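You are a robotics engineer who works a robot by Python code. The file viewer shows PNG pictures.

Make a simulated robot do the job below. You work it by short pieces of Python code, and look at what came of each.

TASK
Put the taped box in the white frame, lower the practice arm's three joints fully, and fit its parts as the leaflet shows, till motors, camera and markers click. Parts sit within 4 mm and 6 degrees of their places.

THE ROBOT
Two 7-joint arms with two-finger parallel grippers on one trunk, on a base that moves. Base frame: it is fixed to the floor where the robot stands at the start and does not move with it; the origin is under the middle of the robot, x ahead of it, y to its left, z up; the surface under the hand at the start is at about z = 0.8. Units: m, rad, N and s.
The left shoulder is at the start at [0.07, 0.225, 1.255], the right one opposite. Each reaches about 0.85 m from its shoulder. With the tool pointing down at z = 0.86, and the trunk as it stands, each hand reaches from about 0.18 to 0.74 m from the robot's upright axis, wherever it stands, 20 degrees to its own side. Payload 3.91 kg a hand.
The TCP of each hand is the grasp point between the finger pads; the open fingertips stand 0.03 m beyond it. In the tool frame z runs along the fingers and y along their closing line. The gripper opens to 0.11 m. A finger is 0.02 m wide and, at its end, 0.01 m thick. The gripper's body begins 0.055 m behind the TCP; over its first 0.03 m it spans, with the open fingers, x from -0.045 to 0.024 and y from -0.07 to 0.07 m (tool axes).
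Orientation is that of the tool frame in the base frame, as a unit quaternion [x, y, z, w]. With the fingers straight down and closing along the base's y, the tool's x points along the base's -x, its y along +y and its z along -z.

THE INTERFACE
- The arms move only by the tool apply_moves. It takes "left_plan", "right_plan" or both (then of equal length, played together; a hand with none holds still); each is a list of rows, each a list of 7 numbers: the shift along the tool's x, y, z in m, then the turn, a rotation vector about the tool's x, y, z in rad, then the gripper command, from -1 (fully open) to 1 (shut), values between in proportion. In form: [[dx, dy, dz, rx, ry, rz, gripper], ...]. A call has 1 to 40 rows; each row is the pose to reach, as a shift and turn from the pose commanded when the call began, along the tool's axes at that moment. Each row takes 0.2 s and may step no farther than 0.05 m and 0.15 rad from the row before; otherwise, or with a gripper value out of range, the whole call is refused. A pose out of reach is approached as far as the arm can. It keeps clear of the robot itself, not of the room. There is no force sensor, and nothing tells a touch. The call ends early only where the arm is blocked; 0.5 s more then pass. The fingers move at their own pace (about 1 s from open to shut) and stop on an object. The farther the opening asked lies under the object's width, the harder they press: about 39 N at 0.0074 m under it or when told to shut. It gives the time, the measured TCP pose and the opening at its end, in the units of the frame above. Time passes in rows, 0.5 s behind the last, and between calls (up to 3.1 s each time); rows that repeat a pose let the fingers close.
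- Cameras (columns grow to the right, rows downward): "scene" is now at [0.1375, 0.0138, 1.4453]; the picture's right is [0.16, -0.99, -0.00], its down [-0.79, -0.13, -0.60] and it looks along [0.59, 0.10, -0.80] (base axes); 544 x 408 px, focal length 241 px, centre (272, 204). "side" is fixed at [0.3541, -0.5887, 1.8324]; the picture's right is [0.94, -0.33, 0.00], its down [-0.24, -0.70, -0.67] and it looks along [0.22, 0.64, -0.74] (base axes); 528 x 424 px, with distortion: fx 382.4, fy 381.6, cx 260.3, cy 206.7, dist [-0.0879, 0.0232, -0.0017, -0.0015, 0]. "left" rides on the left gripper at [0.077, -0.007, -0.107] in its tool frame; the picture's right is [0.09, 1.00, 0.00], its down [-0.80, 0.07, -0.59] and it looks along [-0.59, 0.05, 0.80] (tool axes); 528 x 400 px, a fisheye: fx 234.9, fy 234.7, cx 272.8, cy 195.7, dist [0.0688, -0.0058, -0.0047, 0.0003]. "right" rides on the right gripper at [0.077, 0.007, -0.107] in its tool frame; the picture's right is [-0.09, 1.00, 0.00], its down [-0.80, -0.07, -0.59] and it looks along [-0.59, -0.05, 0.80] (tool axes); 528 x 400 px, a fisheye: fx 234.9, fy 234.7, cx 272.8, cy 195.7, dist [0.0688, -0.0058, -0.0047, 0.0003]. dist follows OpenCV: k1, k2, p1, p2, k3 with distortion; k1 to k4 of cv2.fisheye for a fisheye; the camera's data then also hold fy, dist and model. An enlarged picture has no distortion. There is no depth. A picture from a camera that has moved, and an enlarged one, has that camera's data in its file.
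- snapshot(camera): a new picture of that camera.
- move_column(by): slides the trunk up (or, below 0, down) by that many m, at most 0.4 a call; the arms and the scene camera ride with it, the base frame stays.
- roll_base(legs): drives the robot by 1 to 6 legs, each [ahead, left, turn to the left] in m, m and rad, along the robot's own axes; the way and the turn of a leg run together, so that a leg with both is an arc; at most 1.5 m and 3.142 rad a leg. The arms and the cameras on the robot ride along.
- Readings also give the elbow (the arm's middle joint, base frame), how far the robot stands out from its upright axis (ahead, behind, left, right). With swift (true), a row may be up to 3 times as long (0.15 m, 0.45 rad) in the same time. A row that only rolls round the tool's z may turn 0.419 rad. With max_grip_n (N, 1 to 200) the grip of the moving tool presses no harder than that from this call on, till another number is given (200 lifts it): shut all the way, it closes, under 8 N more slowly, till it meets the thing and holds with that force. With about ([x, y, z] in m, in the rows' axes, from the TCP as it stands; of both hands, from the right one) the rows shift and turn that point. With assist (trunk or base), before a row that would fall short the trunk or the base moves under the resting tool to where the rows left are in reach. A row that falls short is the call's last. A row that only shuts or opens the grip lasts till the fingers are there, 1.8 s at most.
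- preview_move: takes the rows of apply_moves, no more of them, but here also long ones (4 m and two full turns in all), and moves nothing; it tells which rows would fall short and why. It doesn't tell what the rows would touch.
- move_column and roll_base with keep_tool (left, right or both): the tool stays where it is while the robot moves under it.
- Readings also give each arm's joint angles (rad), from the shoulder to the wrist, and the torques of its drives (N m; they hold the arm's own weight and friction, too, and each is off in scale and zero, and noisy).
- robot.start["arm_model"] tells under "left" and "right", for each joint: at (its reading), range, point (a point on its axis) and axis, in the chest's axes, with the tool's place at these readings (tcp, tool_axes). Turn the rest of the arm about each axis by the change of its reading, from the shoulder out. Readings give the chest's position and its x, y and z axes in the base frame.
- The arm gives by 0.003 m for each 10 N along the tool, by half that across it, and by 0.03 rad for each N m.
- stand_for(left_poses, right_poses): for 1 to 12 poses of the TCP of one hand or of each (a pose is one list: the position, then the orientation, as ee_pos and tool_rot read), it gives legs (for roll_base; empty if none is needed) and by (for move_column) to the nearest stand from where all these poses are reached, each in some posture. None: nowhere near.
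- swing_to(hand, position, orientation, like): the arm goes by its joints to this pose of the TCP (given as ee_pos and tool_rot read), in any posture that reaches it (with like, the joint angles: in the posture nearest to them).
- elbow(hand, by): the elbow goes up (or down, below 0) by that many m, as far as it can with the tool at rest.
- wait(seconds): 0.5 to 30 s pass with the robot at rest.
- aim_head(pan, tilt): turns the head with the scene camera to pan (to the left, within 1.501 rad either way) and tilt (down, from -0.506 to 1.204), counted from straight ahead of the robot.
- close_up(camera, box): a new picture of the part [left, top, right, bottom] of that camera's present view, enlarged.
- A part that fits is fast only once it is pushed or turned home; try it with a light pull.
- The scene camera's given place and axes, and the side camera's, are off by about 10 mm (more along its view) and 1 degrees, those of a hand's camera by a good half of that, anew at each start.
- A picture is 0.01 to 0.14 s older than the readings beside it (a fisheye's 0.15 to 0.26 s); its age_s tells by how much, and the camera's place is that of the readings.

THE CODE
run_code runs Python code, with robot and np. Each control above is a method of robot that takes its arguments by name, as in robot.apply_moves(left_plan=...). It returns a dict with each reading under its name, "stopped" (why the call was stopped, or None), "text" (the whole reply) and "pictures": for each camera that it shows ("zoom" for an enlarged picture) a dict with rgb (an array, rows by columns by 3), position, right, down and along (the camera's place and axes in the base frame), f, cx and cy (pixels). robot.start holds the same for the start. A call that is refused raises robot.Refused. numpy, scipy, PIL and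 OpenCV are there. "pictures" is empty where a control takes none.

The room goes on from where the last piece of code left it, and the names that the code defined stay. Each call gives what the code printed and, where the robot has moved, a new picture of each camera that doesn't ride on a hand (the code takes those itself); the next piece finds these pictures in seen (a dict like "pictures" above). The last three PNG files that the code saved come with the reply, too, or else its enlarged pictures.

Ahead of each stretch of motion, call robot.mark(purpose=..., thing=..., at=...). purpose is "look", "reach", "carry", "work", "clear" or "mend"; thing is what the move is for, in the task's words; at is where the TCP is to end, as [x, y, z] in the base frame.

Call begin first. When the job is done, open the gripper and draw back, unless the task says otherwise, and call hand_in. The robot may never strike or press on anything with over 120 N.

Request:
begin()

```text
The code runs in /workdir/runs/start0.
clock: 0.0
left_ee_pos: [0.419, 0.2196, 1.1819]
left_tool_rot: [0.0, 1.0, 0.0, 0.0]
left_grip_width: 0.1099
left_joint angles: [2.587, 0.768, -2.178, 1.991, -1.463, 0.682, 2.611]
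left_joint torques: [15.59, -2.32, 6.86, -4.19, -0.11, 0.06, -0.1]
left_elbow: [0.1994, 0.4212, 1.4416]
right_ee_pos: [0.4767, -0.1858, 1.2149]
right_tool_rot: [0.0, 1.0, 0.0, -0.001]
right_grip_width: 0.1099
right_joint angles: [2.534, 0.524, -2.19, 1.681, -1.463, 0.782, 2.508]
right_joint torques: [14.69, -2.48, 6.36, -4.86, -0.07, 0.19, -0.11]
right_elbow: [0.2317, -0.3586, 1.468]
trunk travel left (down, up): [-0.75, 0.19]
robot x, y, heading: [0.0025, 0.0019, 0.0]
stands out: [0.529, 0.265, 0.499, 0.44]
chest position: [0.0047, 0.0002, 1.255]
chest axes: [[1.0, 0.0, -0.0037], [0.0, 1.0, -0.0003], [0.0037, 0.0003, 1.0]]
head pan, tilt: [0.162, 0.927]
at 0 s; pictures: scene, side
```

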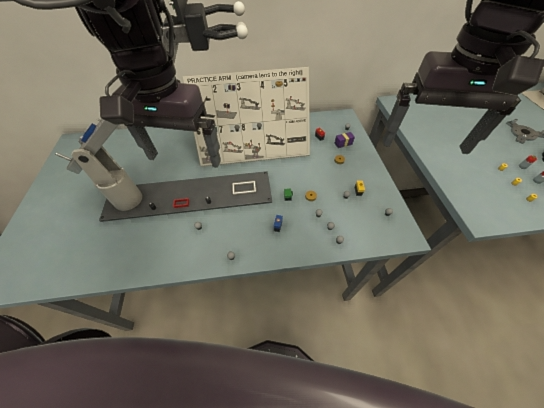

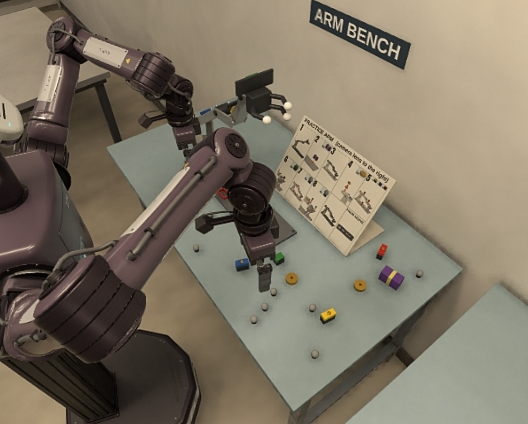

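```python
from PIL import Image
import cv2, json
def sv(p,name,scale=1):
    im=Image.fromarray(p['rgb'])
    if scale!=1: im=im.resize((int(im.width*scale),int(im.height*scale)),Image.LANCZOS)
    im.save(name)
print(robot.start.keys())
print({k:v for k,v in robot.start['pictures']['scene'].items() if k!='rgb'})
print({k:v for k,v in robot.start['pictures']['side'].items() if k!='rgb'})
print(robot.start['arm_model'])
r=robot.close_up(camera='scene',box=[178,60,318,170]); sv(r['pictures']['zoom'],'a.png')
print(r['text'])
print(r['pictures']['zoom']['rgb'].shape)
r=robot.close_up(camera='side',box=[265,110,405,260]); sv(r['pictures']['zoom'],'b.png')
```

```text
dict_keys(['stopped', 'text', 'clock', 'left_ee_pos', 'left_tool_rot', 'left_grip_width', 'left_joint angles', 'left_joint torques', 'left_elbow', 'right_ee_pos', 'right_tool_rot', 'right_grip_width', 'right_joint angles', 'right_joint torques', 'right_elbow', 'trunk travel left (down, up)', 'robot x, y, heading', 'stands out', 'chest position', 'chest axes', 'head pan, tilt', 'pictures', 'arm_model'])
{'position': array([0.1375, 0.0138, 1.4453]), 'right': array([ 1.611e-01, -9.869e-01, -3.000e-04]), 'down': array([-0.791 , -0.1289, -0.598 ]), 'along': array([ 0.5902,  0.0966, -0.8015]), 'f': 240.7, 'cx': 272.0, 'cy': 204.0, 'age_s': 0.04}
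{'position': array([ 0.3541, -0.5887,  1.8324]), 'right': array([ 0.9449, -0.3272,  0.    ]), 'down': array([-0.2416, -0.6978, -0.6744]), 'along': array([ 0.2207,  0.6372, -0.7384]), 'f': 382.4, 'cx': 260.3, 'cy': 206.7, 'fy': 381.6, 'dist': array([-0.0879,  0.0232, -0.0017, -0.0015,  0.    ]), 'model': 'radial', 'age_s': 0.021}
{'left': {'at': [2.58658, 0.76847, -2.17869, 1.99177, -1.46311, 0.68277, 2.61014], 'range': [[-1.15192, 2.96706], [-0.40143, 2.56563], [-2.56563, 2.56563], [0.03491, 2.51327], [-1.46608, 1.46608], [-2.00713, 2.00713], [-3.00197, 3.00197]], 'point': [[0.0653, 0.1546, 0.0005], [0.0653, 0.2246, 0.0005], [0.0992, 0.2872, 0.0556], [0.194, 0.4213, 0.188], [0.3677, 0.1947, 0.178], [0.4089, 0.2187, 0.12], [0.4092, 0.2187, 0.065]], 'axis': [[0.0, -1.0, -0.0003], [-0.8519, -0.0002, 0.5237], [-0.3765, -0.6949, -0.6127], [0.4914, 0.4109, -0.768], [-0.6646, -0.393, -0.6355], [-0.5068, 0.8621, -0.003], [-0.0066, -0.0004, 1.0]], 'slides': [False, False, False, False, False, False, False], 'tcp': [0.4101, 0.2188, -0.0699], 'tool_axes': [[-1.0, 0.0, -0.0066], [0.0, 1.0, 0.0004], [0.0066, 0.0004, -1.0]]}, 'right': {'at': [2.53369, 0.5243, -2.19091, 1.68093, -1.46206, 0.78243, 2.50751], 'range': [[-1.15192, 2.96706], [-0.40143, 2.56563], [-2.56563, 2.56563], [0.03491, 2.51327], [-1.46608, 1.46608], [-2.00713, 2.00713], [-3.00197, 3.00197]], 'point': [[0.0653, -0.1554, 0.0004], [0.0653, -0.2254, 0.0004], [0.1096, -0.2704, 0.0645], [0.227, -0.3615, 0.2142], [0.424, -0.1547, 0.2076], [0.4669, -0.186, 0.1547], [0.4673, -0.186, 0.0997]], 'axis': [[0.0, -1.0, -0.0003], [0.823, 0.0002, -0.568], [0.4917, -0.5008, 0.7123], [-0.5046, 0.5028, 0.7018], [0.5667, -0.4204, 0.7086], [0.5928, 0.8053, 0.0038], [0.0063, 0.0, -1.0]], 'slides': [False, False, False, False, False, False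, False], 'tcp': [0.4681, -0.186, -0.0353], 'tool_axes': [[-1.0, 0.0004, -0.0063], [0.0004, 1.0, 0.0], [0.0063, 0.0, -1.0]]}}
3.71 times; it has an f, cx and cy of its own
(408, 544, 3)
at 0 s; pictures: a.png, b.png
```

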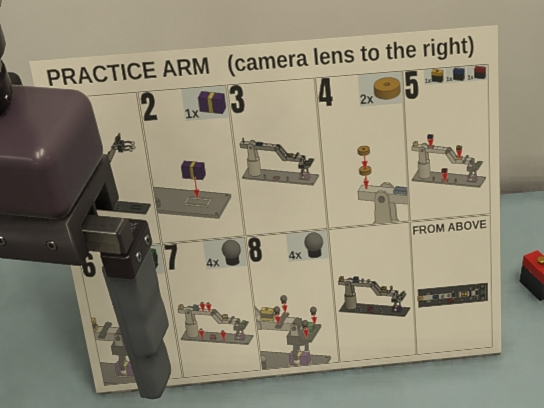

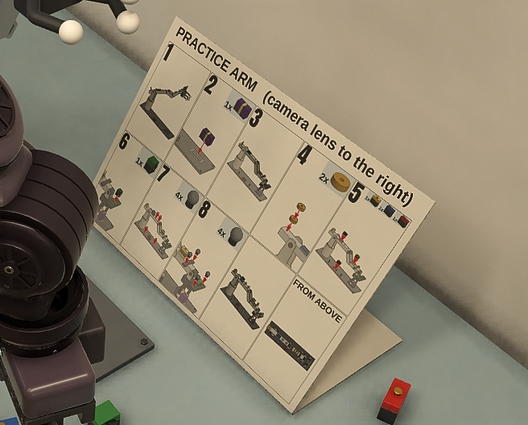

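```python
def zoom(cam,cx,cy,w,name,scale=2):
    W,H={'scene':(544,408),'side':(528,424),'left':(528,400),'right':(528,400)}[cam]
    h=w*H/W
    r=robot.close_up(camera=cam,box=[cx-w/2,cy-h/2,cx+w/2,cy+h/2])
    p=r['pictures']['zoom']
    if name: sv(p,name,scale)
    return p
zoom('scene',280,100,80,'a.png')
zoom('scene',270,135,80,'b.png')
zoom('scene',235,120,80,'c.png')
```

```text
at 0 s; pictures: a.png, b.png, c.png
```

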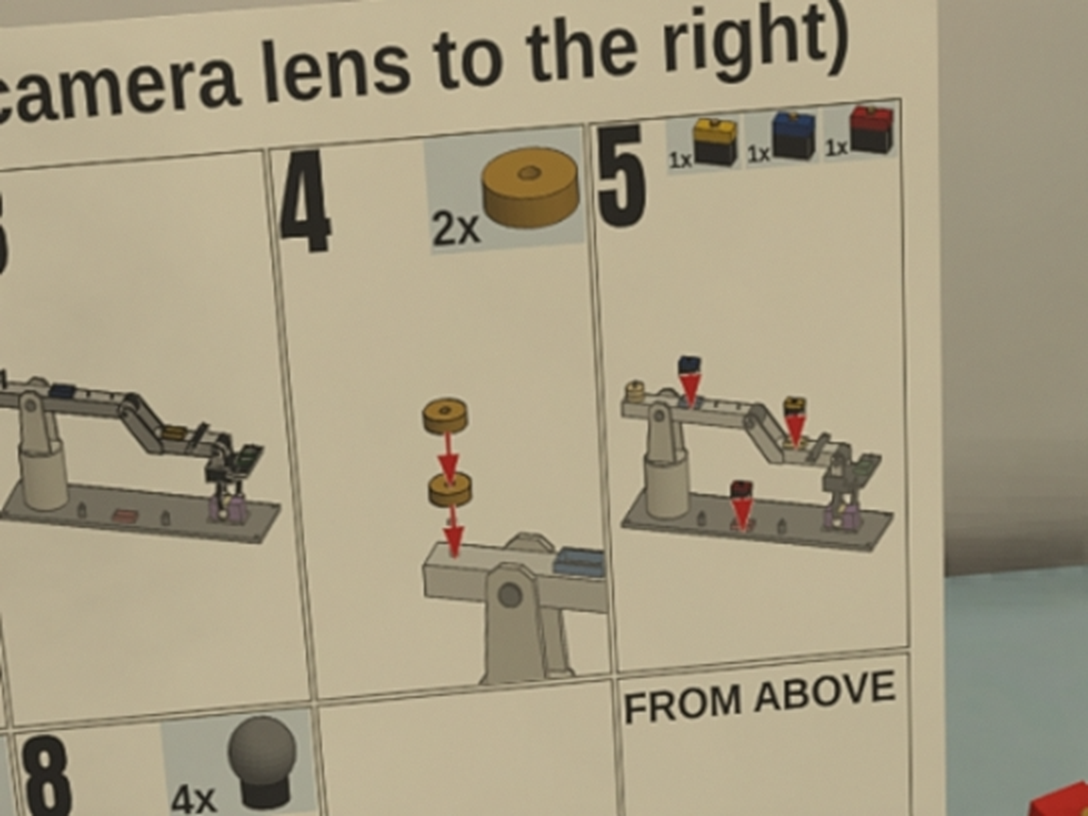

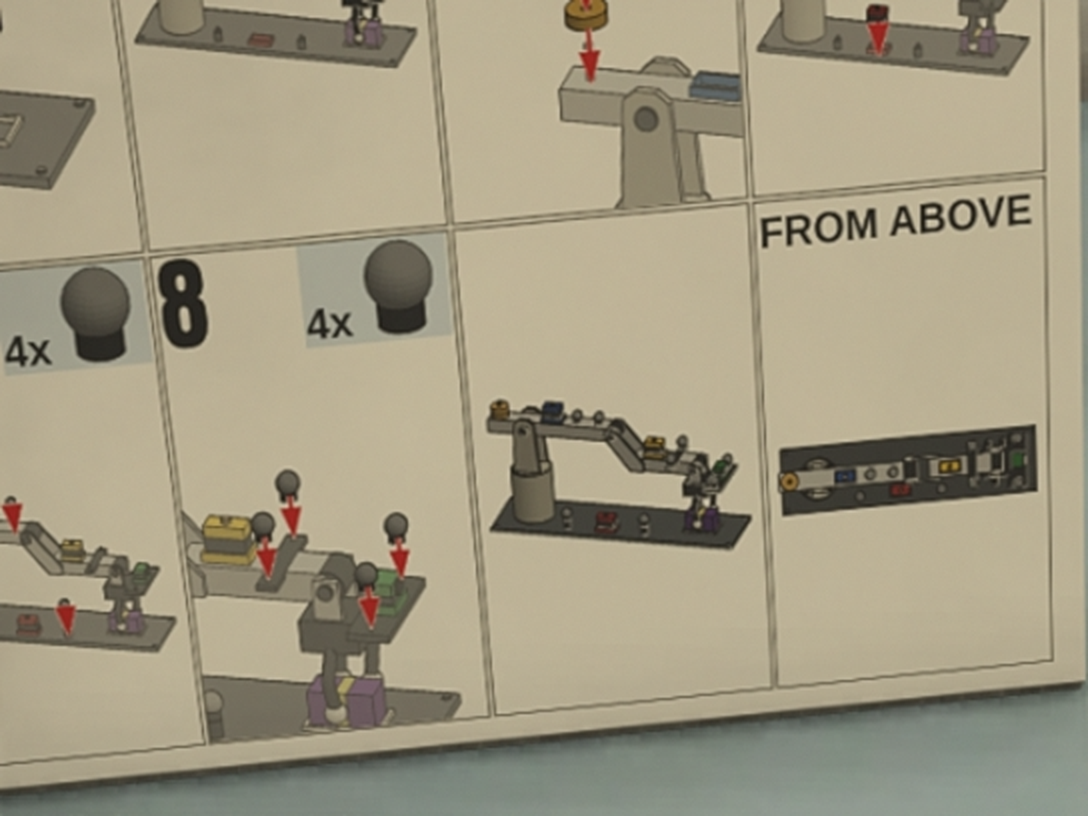

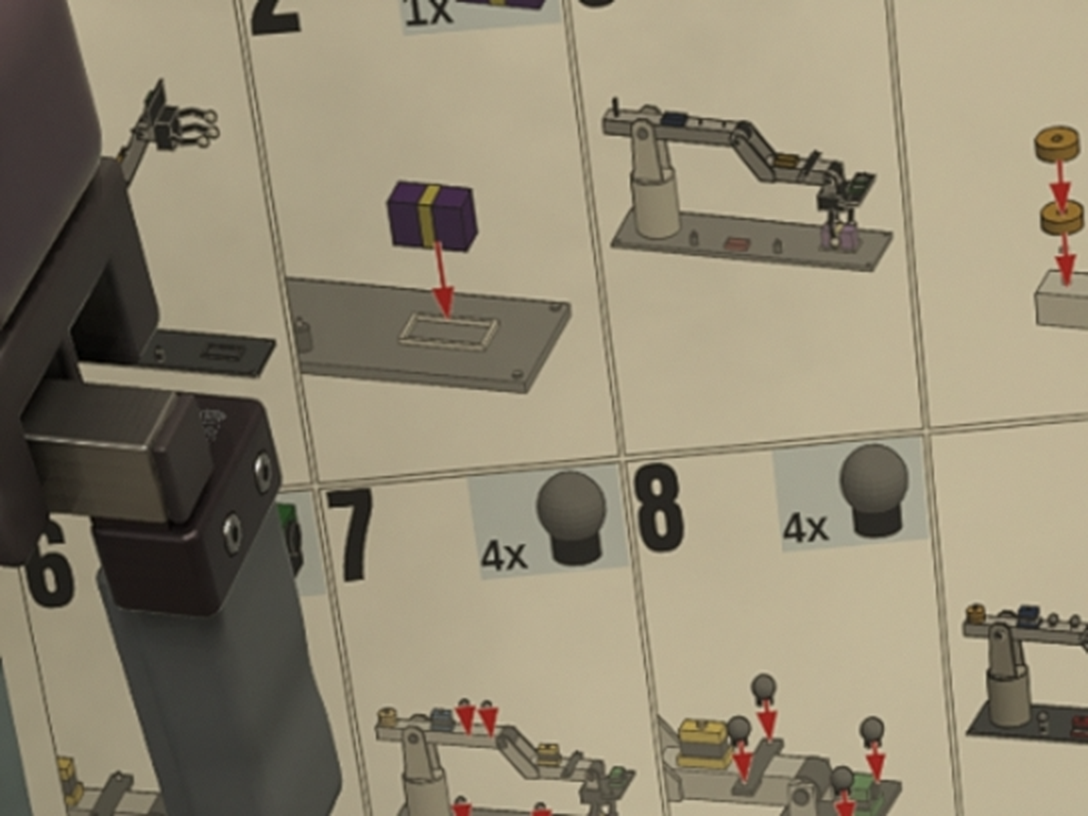

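```python
pl=robot.snapshot(camera='left')['pictures']['left']; sv(pl,'a.png',2)
pr=robot.snapshot(camera='right')['pictures']['right']; sv(pr,'b.png',2)
print({k:v for k,v in pl.items() if k!='rgb'})
print({k:v for k,v in pr.items() if k!='rgb'})
zoom('scene',200,130,330,'c.png')
```

```text
{'position': array([0.3414, 0.2134, 1.2869]), 'right': array([-8.750e-02,  9.961e-01,  5.000e-04]), 'down': array([0.8012, 0.0702, 0.5942]), 'along': array([ 0.5919,  0.0524, -0.8043]), 'f': 234.9, 'cx': 272.8, 'cy': 195.7, 'fy': 234.7, 'dist': array([ 0.0688, -0.0058, -0.0047,  0.0003]), 'model': 'fisheye', 'age_s': 0.197}
{'position': array([ 0.3994, -0.1786,  1.3226]), 'right': array([ 0.0889,  0.9961, -0.0021]), 'down': array([ 0.8017, -0.0704,  0.5935]), 'along': array([ 0.5911, -0.0545, -0.8047]), 'f': 234.9, 'cx': 272.8, 'cy': 195.7, 'fy': 234.7, 'dist': array([ 0.0688, -0.0058, -0.0047,  0.0003]), 'model': 'fisheye', 'age_s': 0.205}
at 0 s; pictures: a.png, b.png, c.png
```

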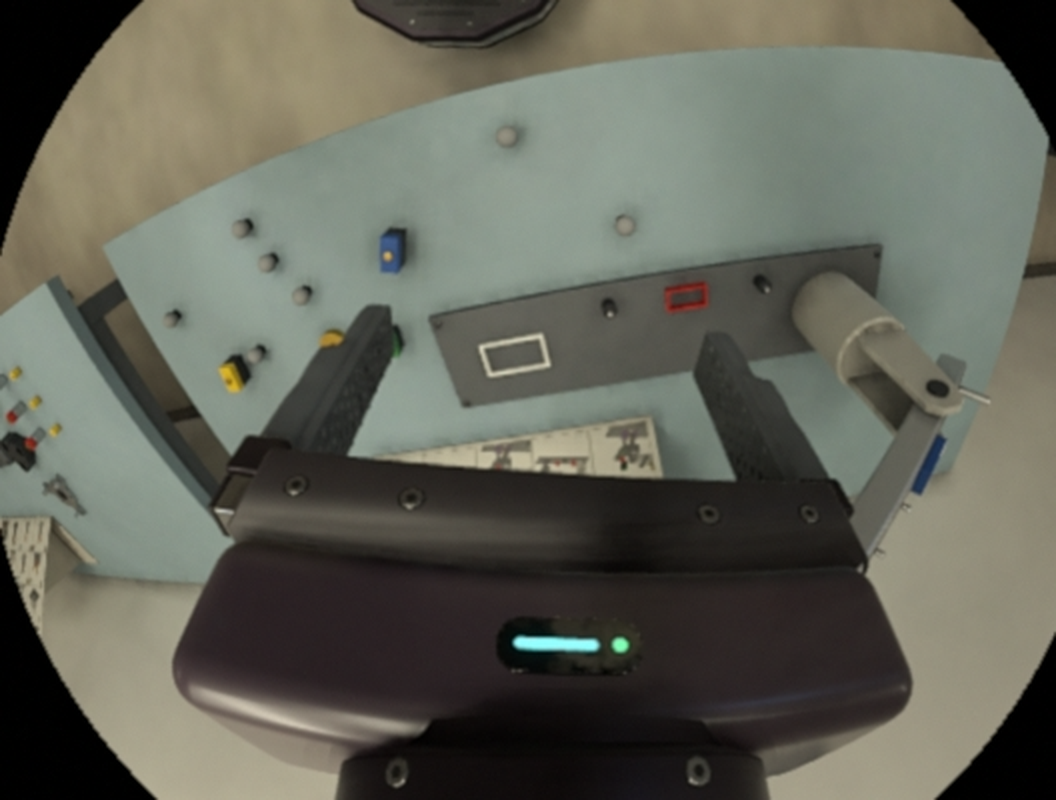

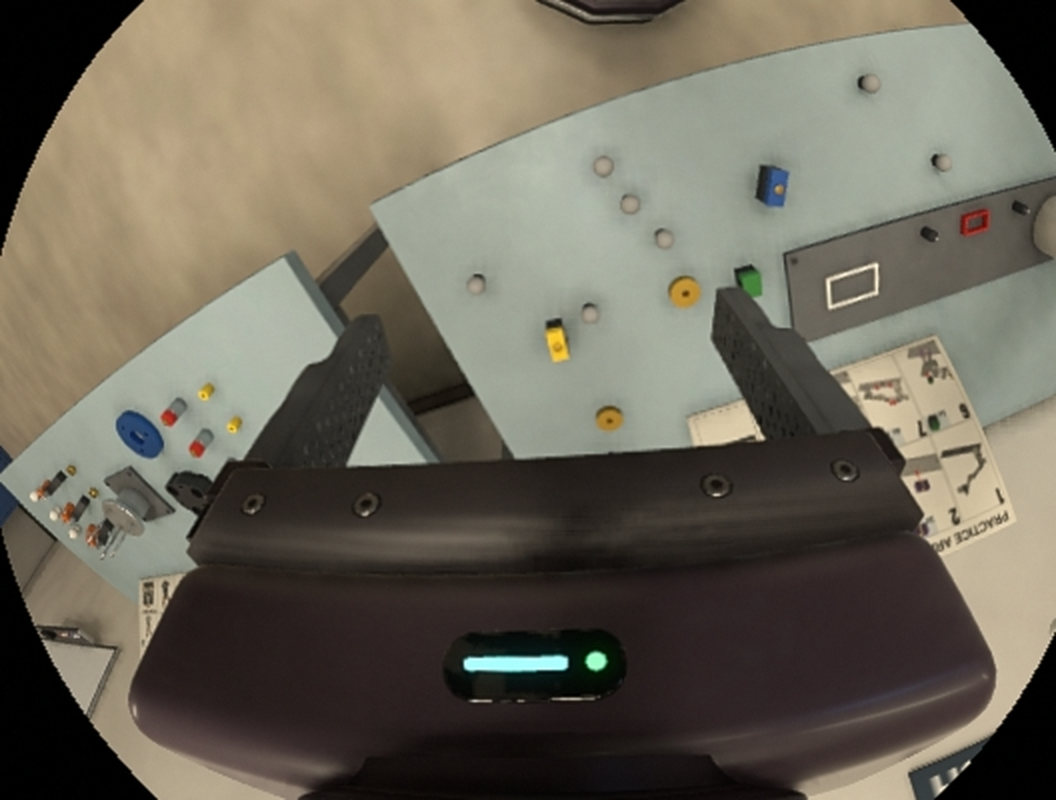

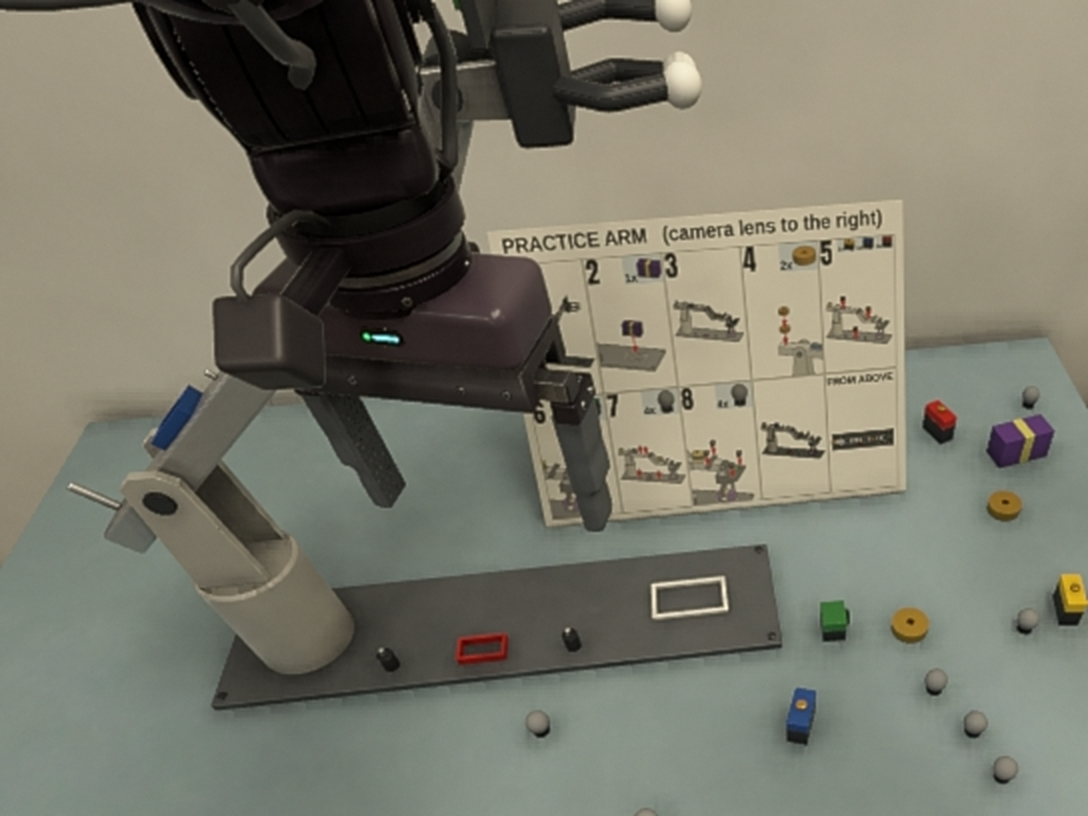

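```python
zoom('side',235,100,150,'a.png')
zoom('scene',200,40,120,'b.png')
zoom('scene',110,165,130,'c.png')
```

```text
Traceback (most recent call last):
  File "code4", line 3, in <module>
    zoom('scene',200,40,120,'b.png')
    ~~~~^^^^^^^^^^^^^^^^^^^^^^^^^^^^
  File "code2", line 5, in zoom
    r=robot.close_up(camera=cam,box=[cx-w/2,cy-h/2,cx+w/2,cy+h/2])
Refused: -5.0 is not a number from 0 to 408
at 0 s; pictures: a.png
```

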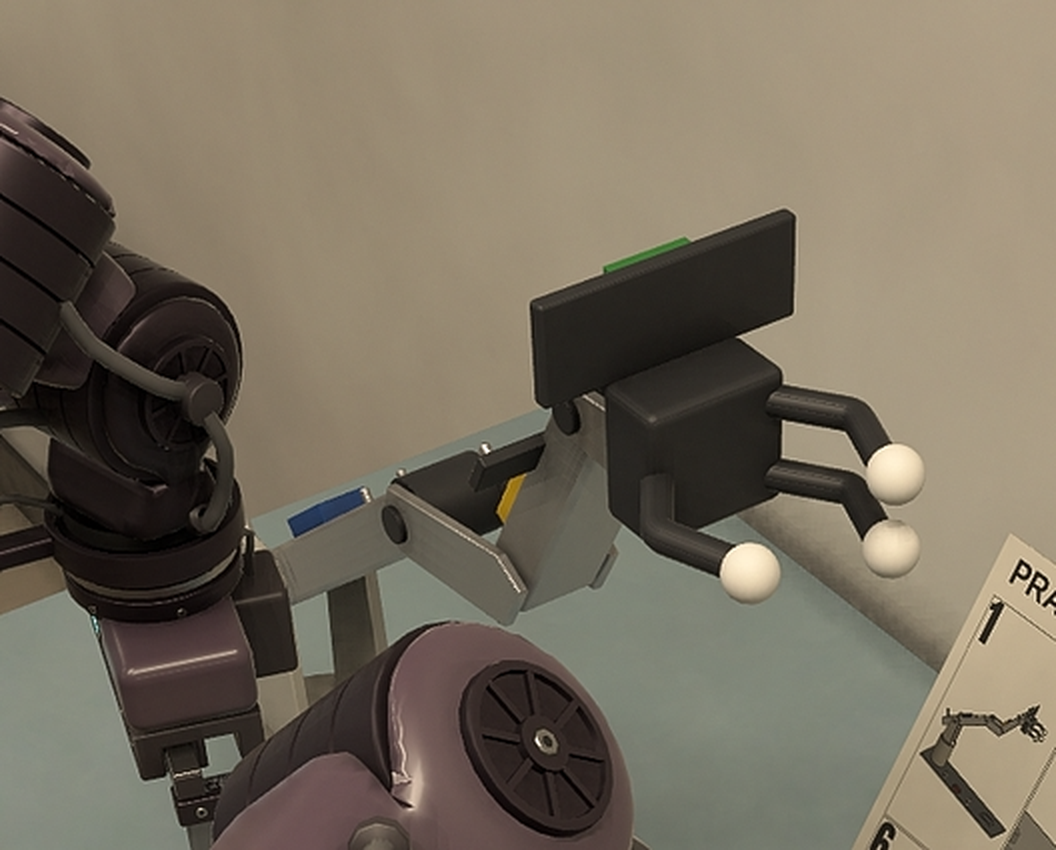

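```python
zoom('scene',335,145,80,'a.png')
zoom('scene',300,205,80,'b.png')
zoom('scene',355,210,90,'c.png')
```

```text
at 0 s; pictures: a.png, b.png, c.png
```

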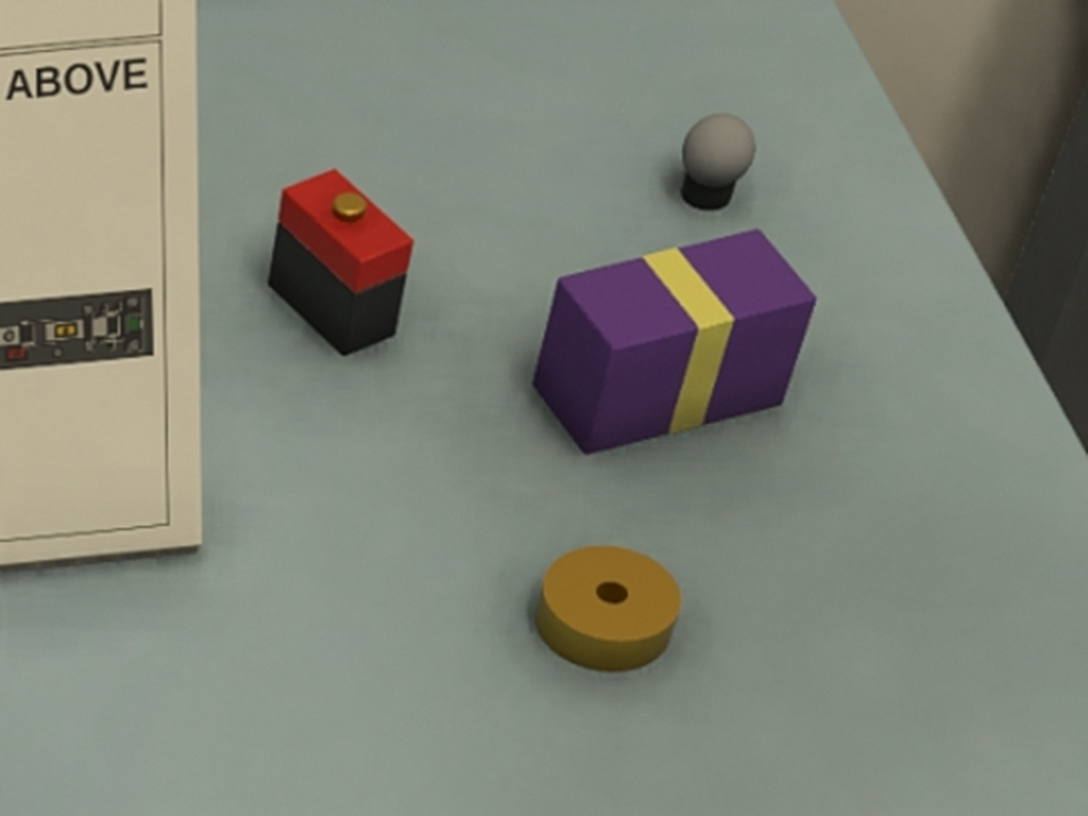

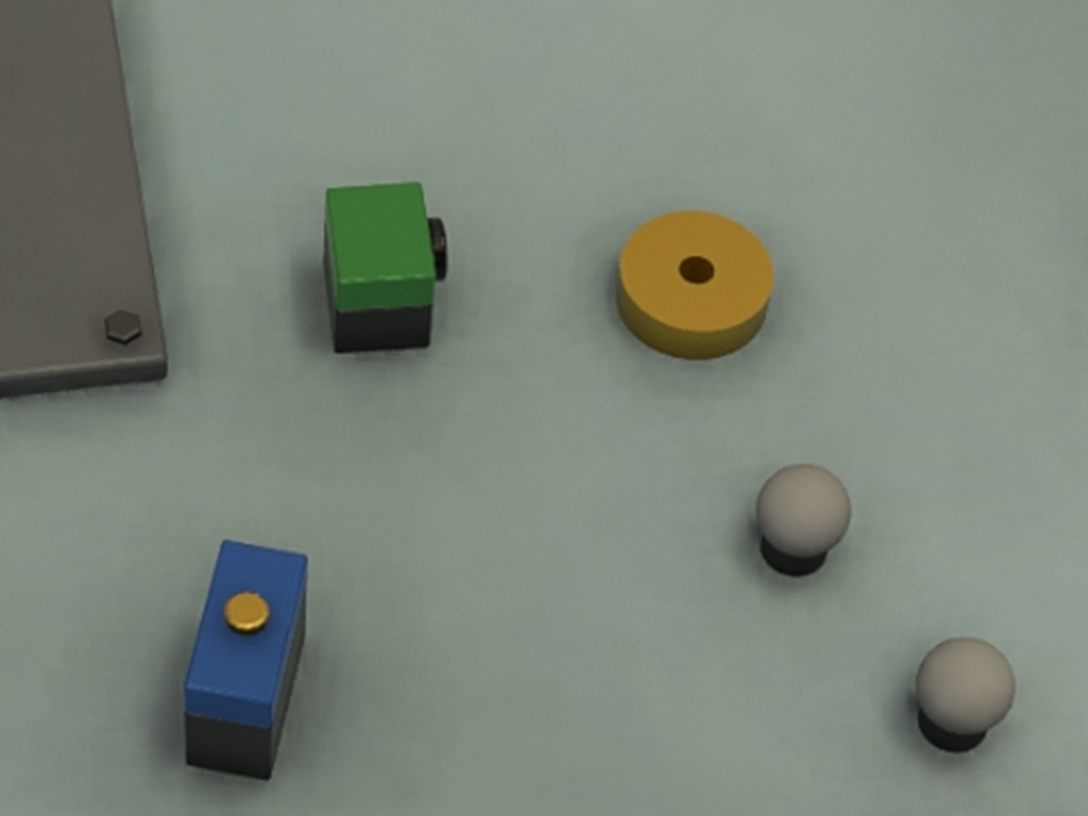

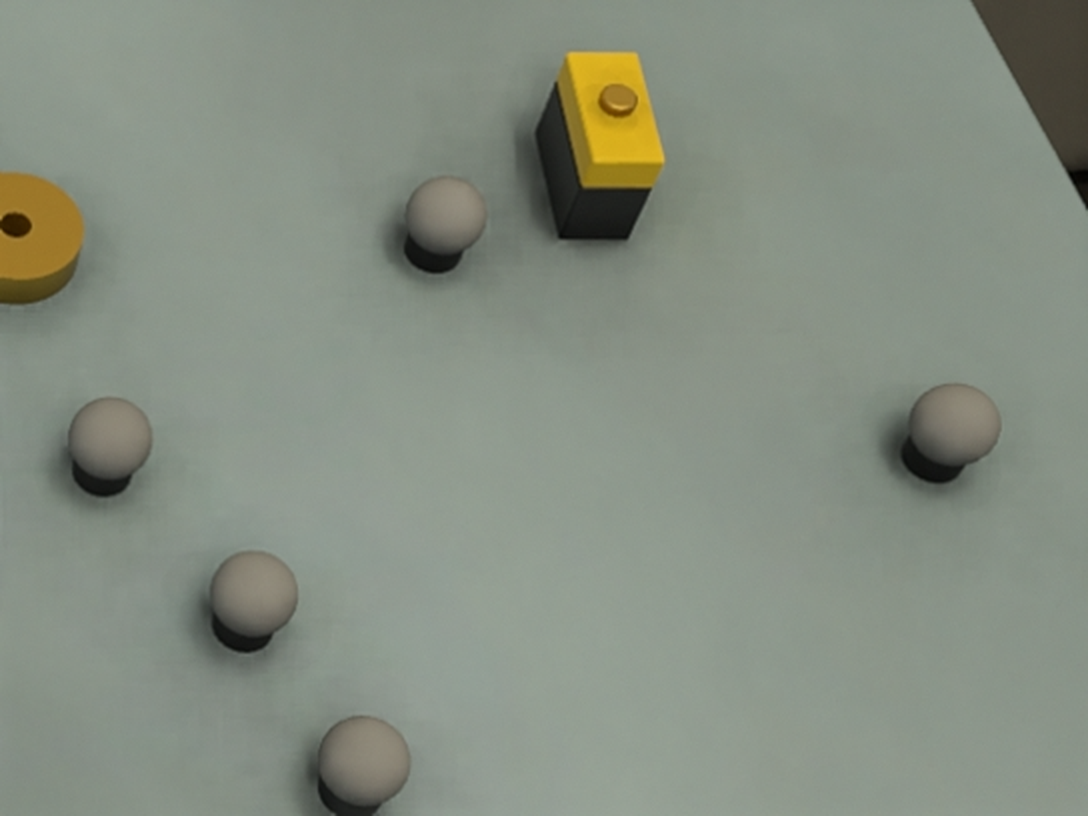

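```python
SZ={'scene':(544,408),'side':(528,424),'left':(528,400),'right':(528,400)}
def zoom(cam,cx,cy,w,name=None,scale=2):
    W,H=SZ[cam]
    h=w*H/W
    cx=min(max(cx,w/2),W-w/2); cy=min(max(cy,h/2),H-h/2)
    r=robot.close_up(camera=cam,box=[max(0,float(cx-w/2)),max(0,float(cy-h/2)),min(W,float(cx+w/2)),min(H,float(cy+h/2))])
    p=r['pictures']['zoom']; p['cam']=cam
    if name: sv(p,name,scale)
    return p
def info(p): print({k:v for k,v in p.items() if k!='rgb'})
p=zoom('scene',200,45,120,'a.png'); info(p)
p=zoom('scene',110,165,130,'b.png'); info(p)
p=zoom('left',430,180,160,'c.png'); info(p)
p=zoom('side',235,100,150); info(p)
```

```text
{'position': array([0.1375, 0.0138, 1.4453]), 'right': array([ 1.611e-01, -9.869e-01, -3.000e-04]), 'down': array([-0.791 , -0.1289, -0.598 ]), 'along': array([ 0.5902,  0.0966, -0.8015]), 'f': 1091.3, 'cx': 598.4, 'cy': 924.8, 'age_s': 0.04, 'cam': 'scene'}
{'position': array([0.1375, 0.0138, 1.4453]), 'right': array([ 1.611e-01, -9.869e-01, -3.000e-04]), 'down': array([-0.791 , -0.1289, -0.598 ]), 'along': array([ 0.5902,  0.0966, -0.8015]), 'f': 1006.3, 'cx': 949.2, 'cy': 367.0, 'age_s': 0.04, 'cam': 'scene'}
{'position': array([0.3414, 0.2134, 1.2869]), 'right': array([-8.750e-02,  9.961e-01,  5.000e-04]), 'down': array([0.8012, 0.0702, 0.5942]), 'along': array([ 0.5919,  0.0524, -0.8043]), 'f': 459.2, 'cx': -155.8, 'cy': 311.2, 'age_s': 0.197, 'cam': 'left'}
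{'position': array([ 0.3541, -0.5887,  1.8324]), 'right': array([ 0.9449, -0.3272,  0.    ]), 'down': array([-0.2416, -0.6978, -0.6744]), 'along': array([ 0.2207,  0.6372, -0.7384]), 'f': 1312.8, 'cx': 352.3, 'cy': 585.0, 'age_s': 0.021, 'cam': 'side'}
at 0 s; pictures: a.png, b.png, c.png
```

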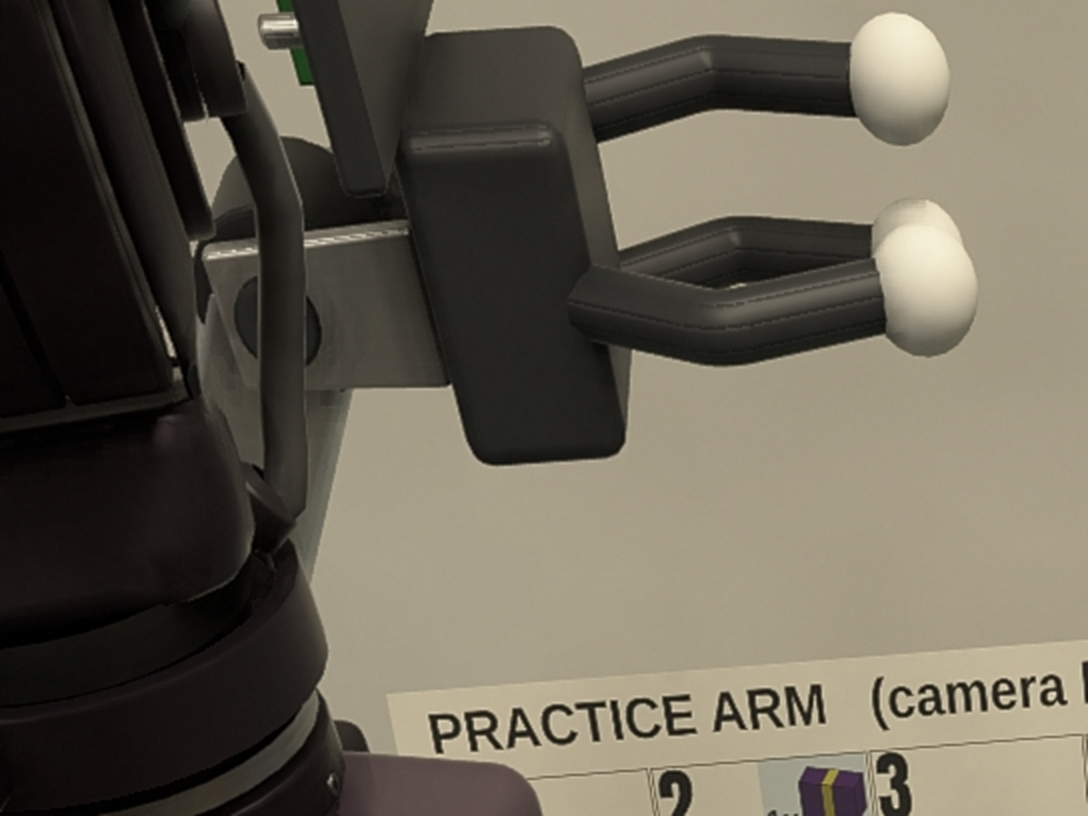

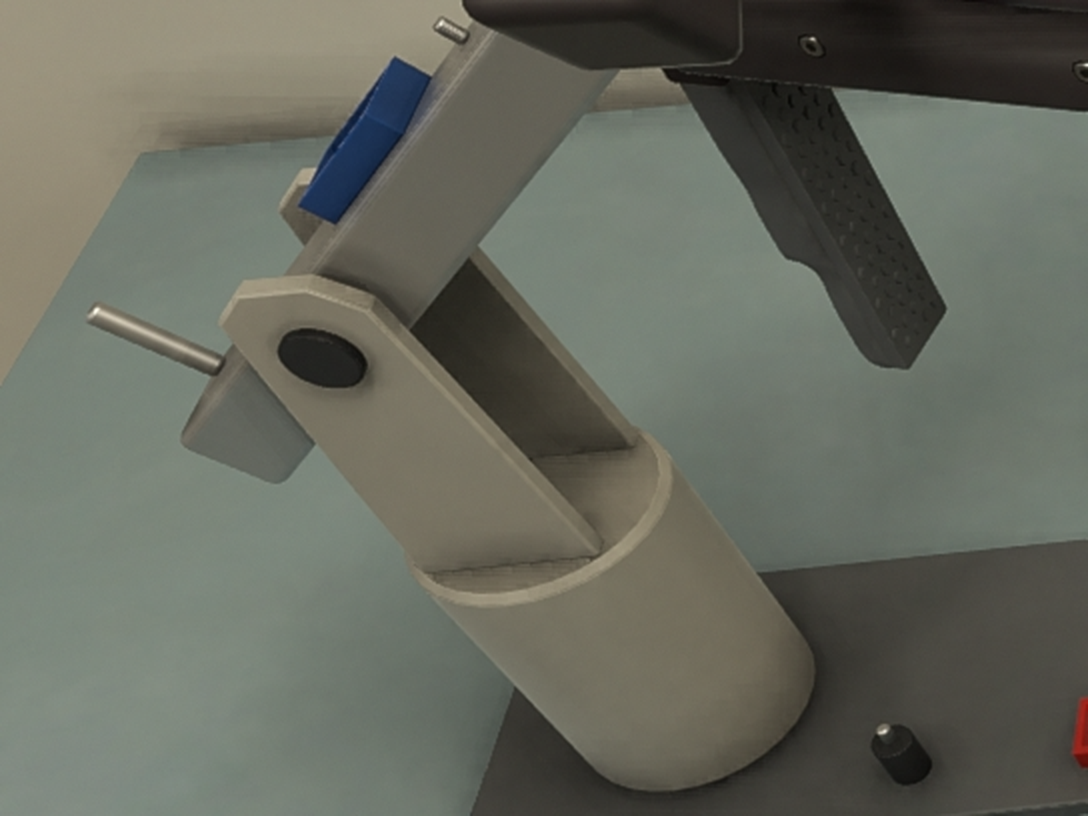

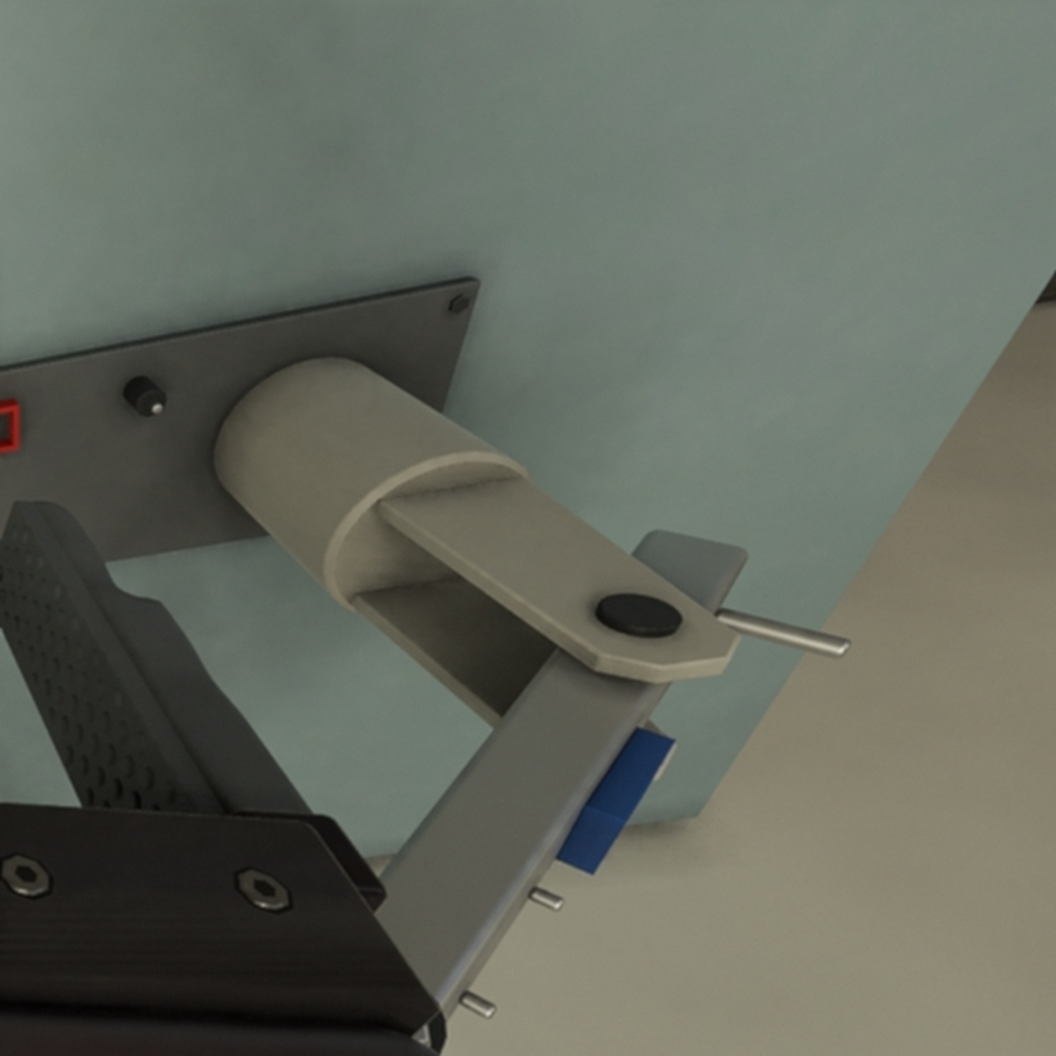

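```python
from scipy.spatial.transform import Rotation as Rot
from scipy.optimize import least_squares
np.set_printoptions(precision=4,suppress=True,linewidth=160)
def camR(p):
    M=np.array([p['right'],p['down'],p['along']]).T
    U,S,Vt=np.linalg.svd(M); return U@Vt
def pix2cam(p,u,v):
    fx=p['f']; fy=p.get('fy',fx)
    if p.get('model')=='fisheye':
        K=np.array([[fx,0,p['cx']],[0,fy,p['cy']],[0,0,1.]])
        x=cv2.fisheye.undistortPoints(np.array([[[u,v]]],float),K,np.array(p['dist'],float))[0,0]
    elif p.get('model')=='radial':
        K=np.array([[fx,0,p['cx']],[0,fy,p['cy']],[0,0,1.]])
        x=cv2.undistortPoints(np.array([[[u,v]]],float),K,np.array(p['dist'],float))[0,0]
    else: x=np.array([(u-p['cx'])/fx,(v-p['cy'])/fy])
    d=np.array([x[0],x[1],1.]); return d/np.linalg.norm(d)
def cam2pix(p,c):
    fx=p['f']; fy=p.get('fy',fx)
    c=np.asarray(c,float)
    if p.get('model')=='fisheye':
        r=np.hypot(c[0],c[1]); th=np.arctan2(r,c[2]); k=p['dist']
        td=th*(1+k[0]*th**2+k[1]*th**4+k[2]*th**6+k[3]*th**8)
        return np.array([fx*td*c[0]/max(r,1e-9)+p['cx'],fy*td*c[1]/max(r,1e-9)+p['cy']])
    if p.get('model')=='radial':
        K=np.array([[fx,0,p['cx']],[0,fy,p['cy']],[0,0,1.]])
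        return cv2.projectPoints(c.reshape(1,1,3),np.zeros(3),np.zeros(3),K,np.array(p['dist'],float))[0][0,0]
    return np.array([fx*c[0]/c[2]+p['cx'],fy*c[1]/c[2]+p['cy']])
CORR={c:np.zeros(6) for c in SZ}   # camera-frame correction: shift(3), rotvec(3)
def pose(p,corr=None):
    R=camR(p); t=np.array(p['position'],float)
    c=CORR[p['cam']] if corr is None else corr
    return t+R@c[:3], R@Rot.from_rotvec(c[3:]).as_matrix()
def ray(p,u,v):
    t,R=pose(p); return t,R@pix2cam(p,u,v)
def proj(p,X):
    t,R=pose(p); return cam2pix(p,R.T@(np.asarray(X,float)-t))
def onz(p,u,v,z):
    t,d=ray(p,u,v); return t+d*(z-t[2])/d[2]
def tri(obs):
    A=np.zeros((3,3));b=np.zeros(3)
    rs=[ray(*o) for o in obs]
    for t,d in rs:
        M=np.eye(3)-np.outer(d,d);A+=M;b+=M@t
    X=np.linalg.solve(A,b)
    return X,[round(float(np.linalg.norm(np.cross(X-t,d)))*1000,2) for t,d in rs]
def snap(cam):
    p=robot.snapshot(camera=cam)['pictures'][cam]; p['cam']=cam; return p
S0={c:snap(c) for c in SZ}
sc=S0['scene']; sd=S0['side']
pts={'m1':((231,255),None,(253,68),(435,42)),'m2':((198,225),(196,248),(312.5,112),(471,81)),
'm3':((319,212.5),(273.5,291.5),(151,147.5),(332,119)),'m4':((331,225),(264,306),(133.5,131),(315,102)),'m5':((339.5,239),(254,319),(121,114),(301.5,83)),
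'm6':((347,194),(312,307.5),(128,177),(295,156)),'m7':((388.5,211),(315,354),(85.5,159),(238,142)),'m8':((348,128),(420,273),None,None)}
for k,v in pts.items():
    obs=[(S0[c],*uv) for c,uv in zip(['scene','side','left','right'],v) if uv]
    print(k,*tri(obs))
```

```text
m1 [0.3936 0.1752 0.8233] [8.59, 6.18, 6.73]
m2 [0.4526 0.2784 0.8103] [35.39, 89.23, 32.58, 24.09]
m3 [ 0.5775 -0.0576  0.8194] [10.46, 5.13, 8.15, 9.06]
m4 [ 0.535  -0.0953  0.8225] [10.41, 4.69, 8.79, 8.94]
m5 [ 0.4941 -0.1223  0.819 ] [9.33, 5.02, 8.06, 9.7]
m6 [ 0.6651 -0.145   0.82  ] [11.84, 4.96, 8.9, 9.21]
m7 [ 0.6163 -0.2739  0.8195] [11.52, 4.97, 9.94, 9.76]
m8 [ 1.0243 -0.1579  0.838 ] [2.74, 2.74]
at 0 s; pictures: none, as the robot has not moved
```

```python
from scipy.ndimage import map_coordinates, gaussian_filter
def look(cam,X,w=None,name=None,scale=2,base=None):
    b=base or snap(cam)
    u,v=proj(b,X)
    w=w or SZ[cam][0]/6
    return zoom(cam,u,v,w,name,scale)
def fitball(p,X,r=0.0105,show=False):
    # returns direction (camera frame), angular radius
    t,R=pose(p); c=R.T@(np.asarray(X)-t); dist=np.linalg.norm(c); d=c/dist; a=r/dist
    img=p['rgb'].astype(float)
    g=np.stack([gaussian_filter(img[...,i],0.8) for i in range(3)],-1)
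    def basis(d):
        e1=np.cross([0,1,0],d);e1/=np.linalg.norm(e1);return e1,np.cross(d,e1)
    def samp(D):
        u=p['f']*D[...,0]/D[...,2]+p['cx']-0.5; v=p['f']*D[...,1]/D[...,2]+p['cy']-0.5
        return np.stack([map_coordinates(g[...,i],[v,u],order=1,mode='nearest') for i in range(3)],-1)
    # coarse: chroma blob
    e1,e2=basis(d); s=np.linspace(-3.2*a,3.2*a,97); A,B=np.meshgrid(s,s)
    I=samp(d+A[...,None]*e1+B[...,None]*e2)
    ch=(I[...,0]-I[...,1])/(I.sum(-1)+60)
    ch=(ch-np.median(ch)); ch=np.clip(ch,-0.03,0.04)*(I.mean(-1)>0.35*np.median(I))
    yy,xx=np.mgrid[-22:23,-22:23]; rr=np.hypot(xx,yy); k=(rr<15)/(rr<15).sum()-((rr>=16)&(rr<22))/((rr>=16)&(rr<22)).sum()
    sc_=cv2.filter2D(ch,-1,k); i,j=np.unravel_index(np.argmax(sc_),sc_.shape)
    d=d+s[j]*e1+s[i]*e2; d/=np.linalg.norm(d)
    for it in range(3):
        e1,e2=basis(d); th=np.linspace(0,2*np.pi,90,endpoint=False); rs=np.linspace(*((0.7,1.35) if it==0 else (0.85,1.15)),61)*a
        D=d+(np.cos(th)[:,None]*rs)[...,None]*e1+(np.sin(th)[:,None]*rs)[...,None]*e2
        I=samp(D); L=np.log(I+10)
        ch=(L[...,0]-L[...,1])*4; lum=L.mean(-1)
        G=np.abs(np.gradient(lum,axis=1))+np.maximum(-np.gradient(ch,axis=1),0)
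        re=rs[np.argmax(G,1)]; P=np.stack([re*np.cos(th),re*np.sin(th)],1)
        f=lambda q:(np.hypot(P[:,0]-q[0],P[:,1]-q[1])-q[2])/a
        q=least_squares(f,[0,0,a],loss='cauchy',f_scale=0.015,x_scale=a).x
        d=d+q[0]*e1+q[1]*e2; d/=np.linalg.norm(d); a=q[2]
    return d,a,float(np.mean(np.abs(f(q))<0.03))
def ballpic(p,d,a,n=160):
    e1=np.cross([0,1,0],d);e1/=np.linalg.norm(e1);e2=np.cross(d,e1)
    s=np.linspace(-2.2*a,2.2*a,n); A,B=np.meshgrid(s,s); D=d+A[...,None]*e1+B[...,None]*e2
    u=p['f']*D[...,0]/D[...,2]+p['cx']-0.5; v=p['f']*D[...,1]/D[...,2]+p['cy']-0.5
    im=cv2.remap(p['rgb'],u.astype('f4'),v.astype('f4'),cv2.INTER_CUBIC).copy()
    for th in np.linspace(0,6.283,24): cv2.circle(im,(int(round(n/2-.5+np.cos(th)*n/4.4)),int(round(n/2-.5+np.sin(th)*n/4.4))),0,(255,0,0),-1)
    return im
pts['m1']=((231,255),(196,248),(253,68),(435,42)); pts['m2']=((198,225),None,(312.5,112),(471,81))
OBS=[]  # (name, pic meta, dir in cam frame, ang radius)
def meta(p): return {k:v for k,v in p.items() if k!='rgb'}
tiles=[]
for k,v in pts.items():
    row=[]
    for c,uv in zip(['scene','side','left','right'],v):
        if uv is None: row.append(np.zeros((160,160,3),'u1')); continue
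        p=zoom(c,uv[0],uv[1],SZ[c][0]/6 if c in('scene','side') else 50)
        X=onz(S0[c],*uv,0.82)
        d,a,q=fitball(p,X)
        OBS.append((k,meta(p),d,a)); row.append(ballpic(p,d,a))
        print(k,c,round(a*np.linalg.norm(X-p['position'])*1000,2),q,round(p['f']))
    tiles.append(np.vstack(row))
Image.fromarray(np.hstack(tiles)).save('a.png')
```

```text
m1 scene 10.7 0.8111111111111111 1444
m1 side 10.74 0.9555555555555556 2267
m1 left 10.63 0.9666666666666667 1970
m1 right 10.77 0.9777777777777777 1086
m2 scene 10.66 0.9222222222222223 1444
m2 left 10.62 0.8444444444444444 1970
m2 right 10.76 0.9666666666666667 955
m3 scene 10.78 0.8333333333333334 1444
m3 side 10.81 0.8888888888888888 2250
m3 left 10.56 0.9888888888888889 1861
m3 right 10.82 0.9111111111111111 1970
m4 scene 10.78 0.9 1444
m4 side 10.77 0.8777777777777778 2242
m4 left 10.61 0.9888888888888889 1666
m4 right 10.82 0.8555555555555555 1970
m5 scene 10.79 0.8777777777777778 1444
m5 side 10.76 0.8666666666666667 2231
m5 left 10.55 0.9666666666666667 1501
m5 right 10.83 0.9888888888888889 1970
m6 scene 10.87 0.8888888888888888 1444
m6 side 10.78 0.8888888888888888 2220
m6 left 10.6 0.9777777777777777 1746
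m6 right 10.82 0.9333333333333333 1970
m7 scene 10.84 0.9111111111111111 1444
m7 side 10.79 0.8222222222222222 2162
m7 left 10.8 0.36666666666666664 1319
m7 right 10.85 0.9444444444444444 1970
m8 scene 10.77 0.7666666666666667 1444
m8 side 10.78 0.8555555555555555 2151
at 0 s; pictures: a.png
```

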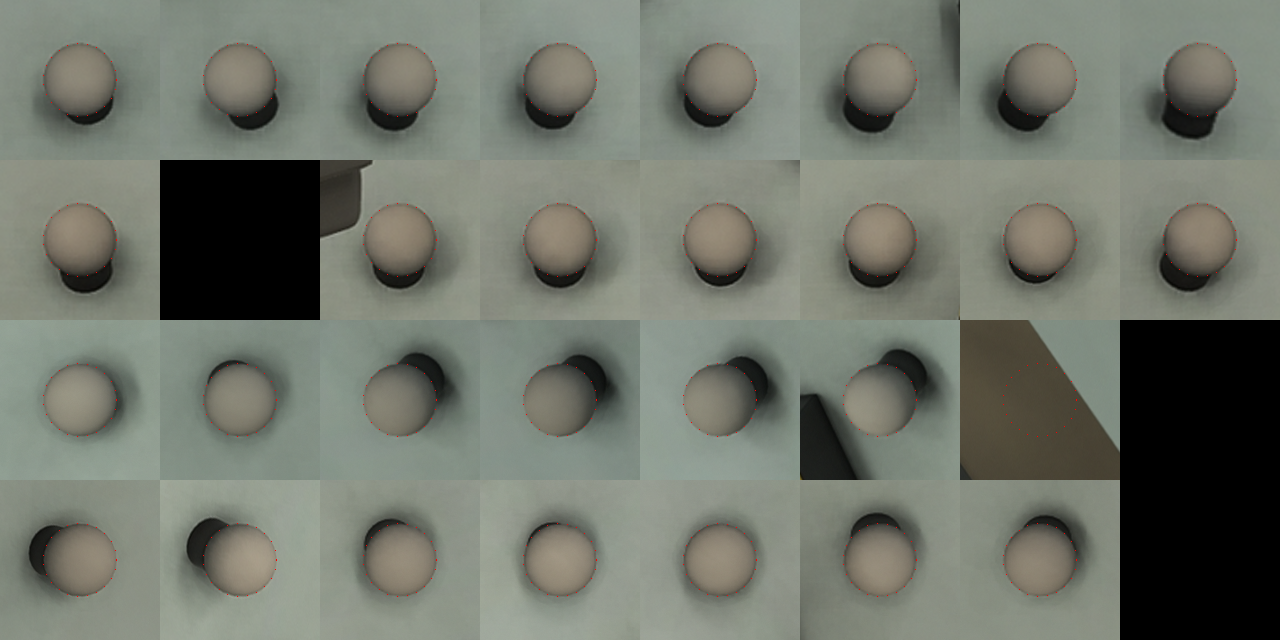

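```python
OBS=[o for o in OBS if not (o[0]=='m7' and o[1]['cam']=='left')]
for k in ['left_ee_pos','left_tool_rot','right_ee_pos','right_tool_rot','chest position']: print(k,repr(robot.start[k]))
# white finger balls of the practice arm
pa=zoom('scene',240,20,90,'a.png'); pb=zoom('side',275,112,88,'b.png')
```

```text
left_ee_pos [0.419, 0.2196, 1.1819]
left_tool_rot [0.0, 1.0, 0.0, 0.0]
right_ee_pos [0.4767, -0.1858, 1.2149]
right_tool_rot [0.0, 1.0, 0.0, -0.001]
chest position [0.0047, 0.0002, 1.255]
at 0 s; pictures: a.png, b.png
```

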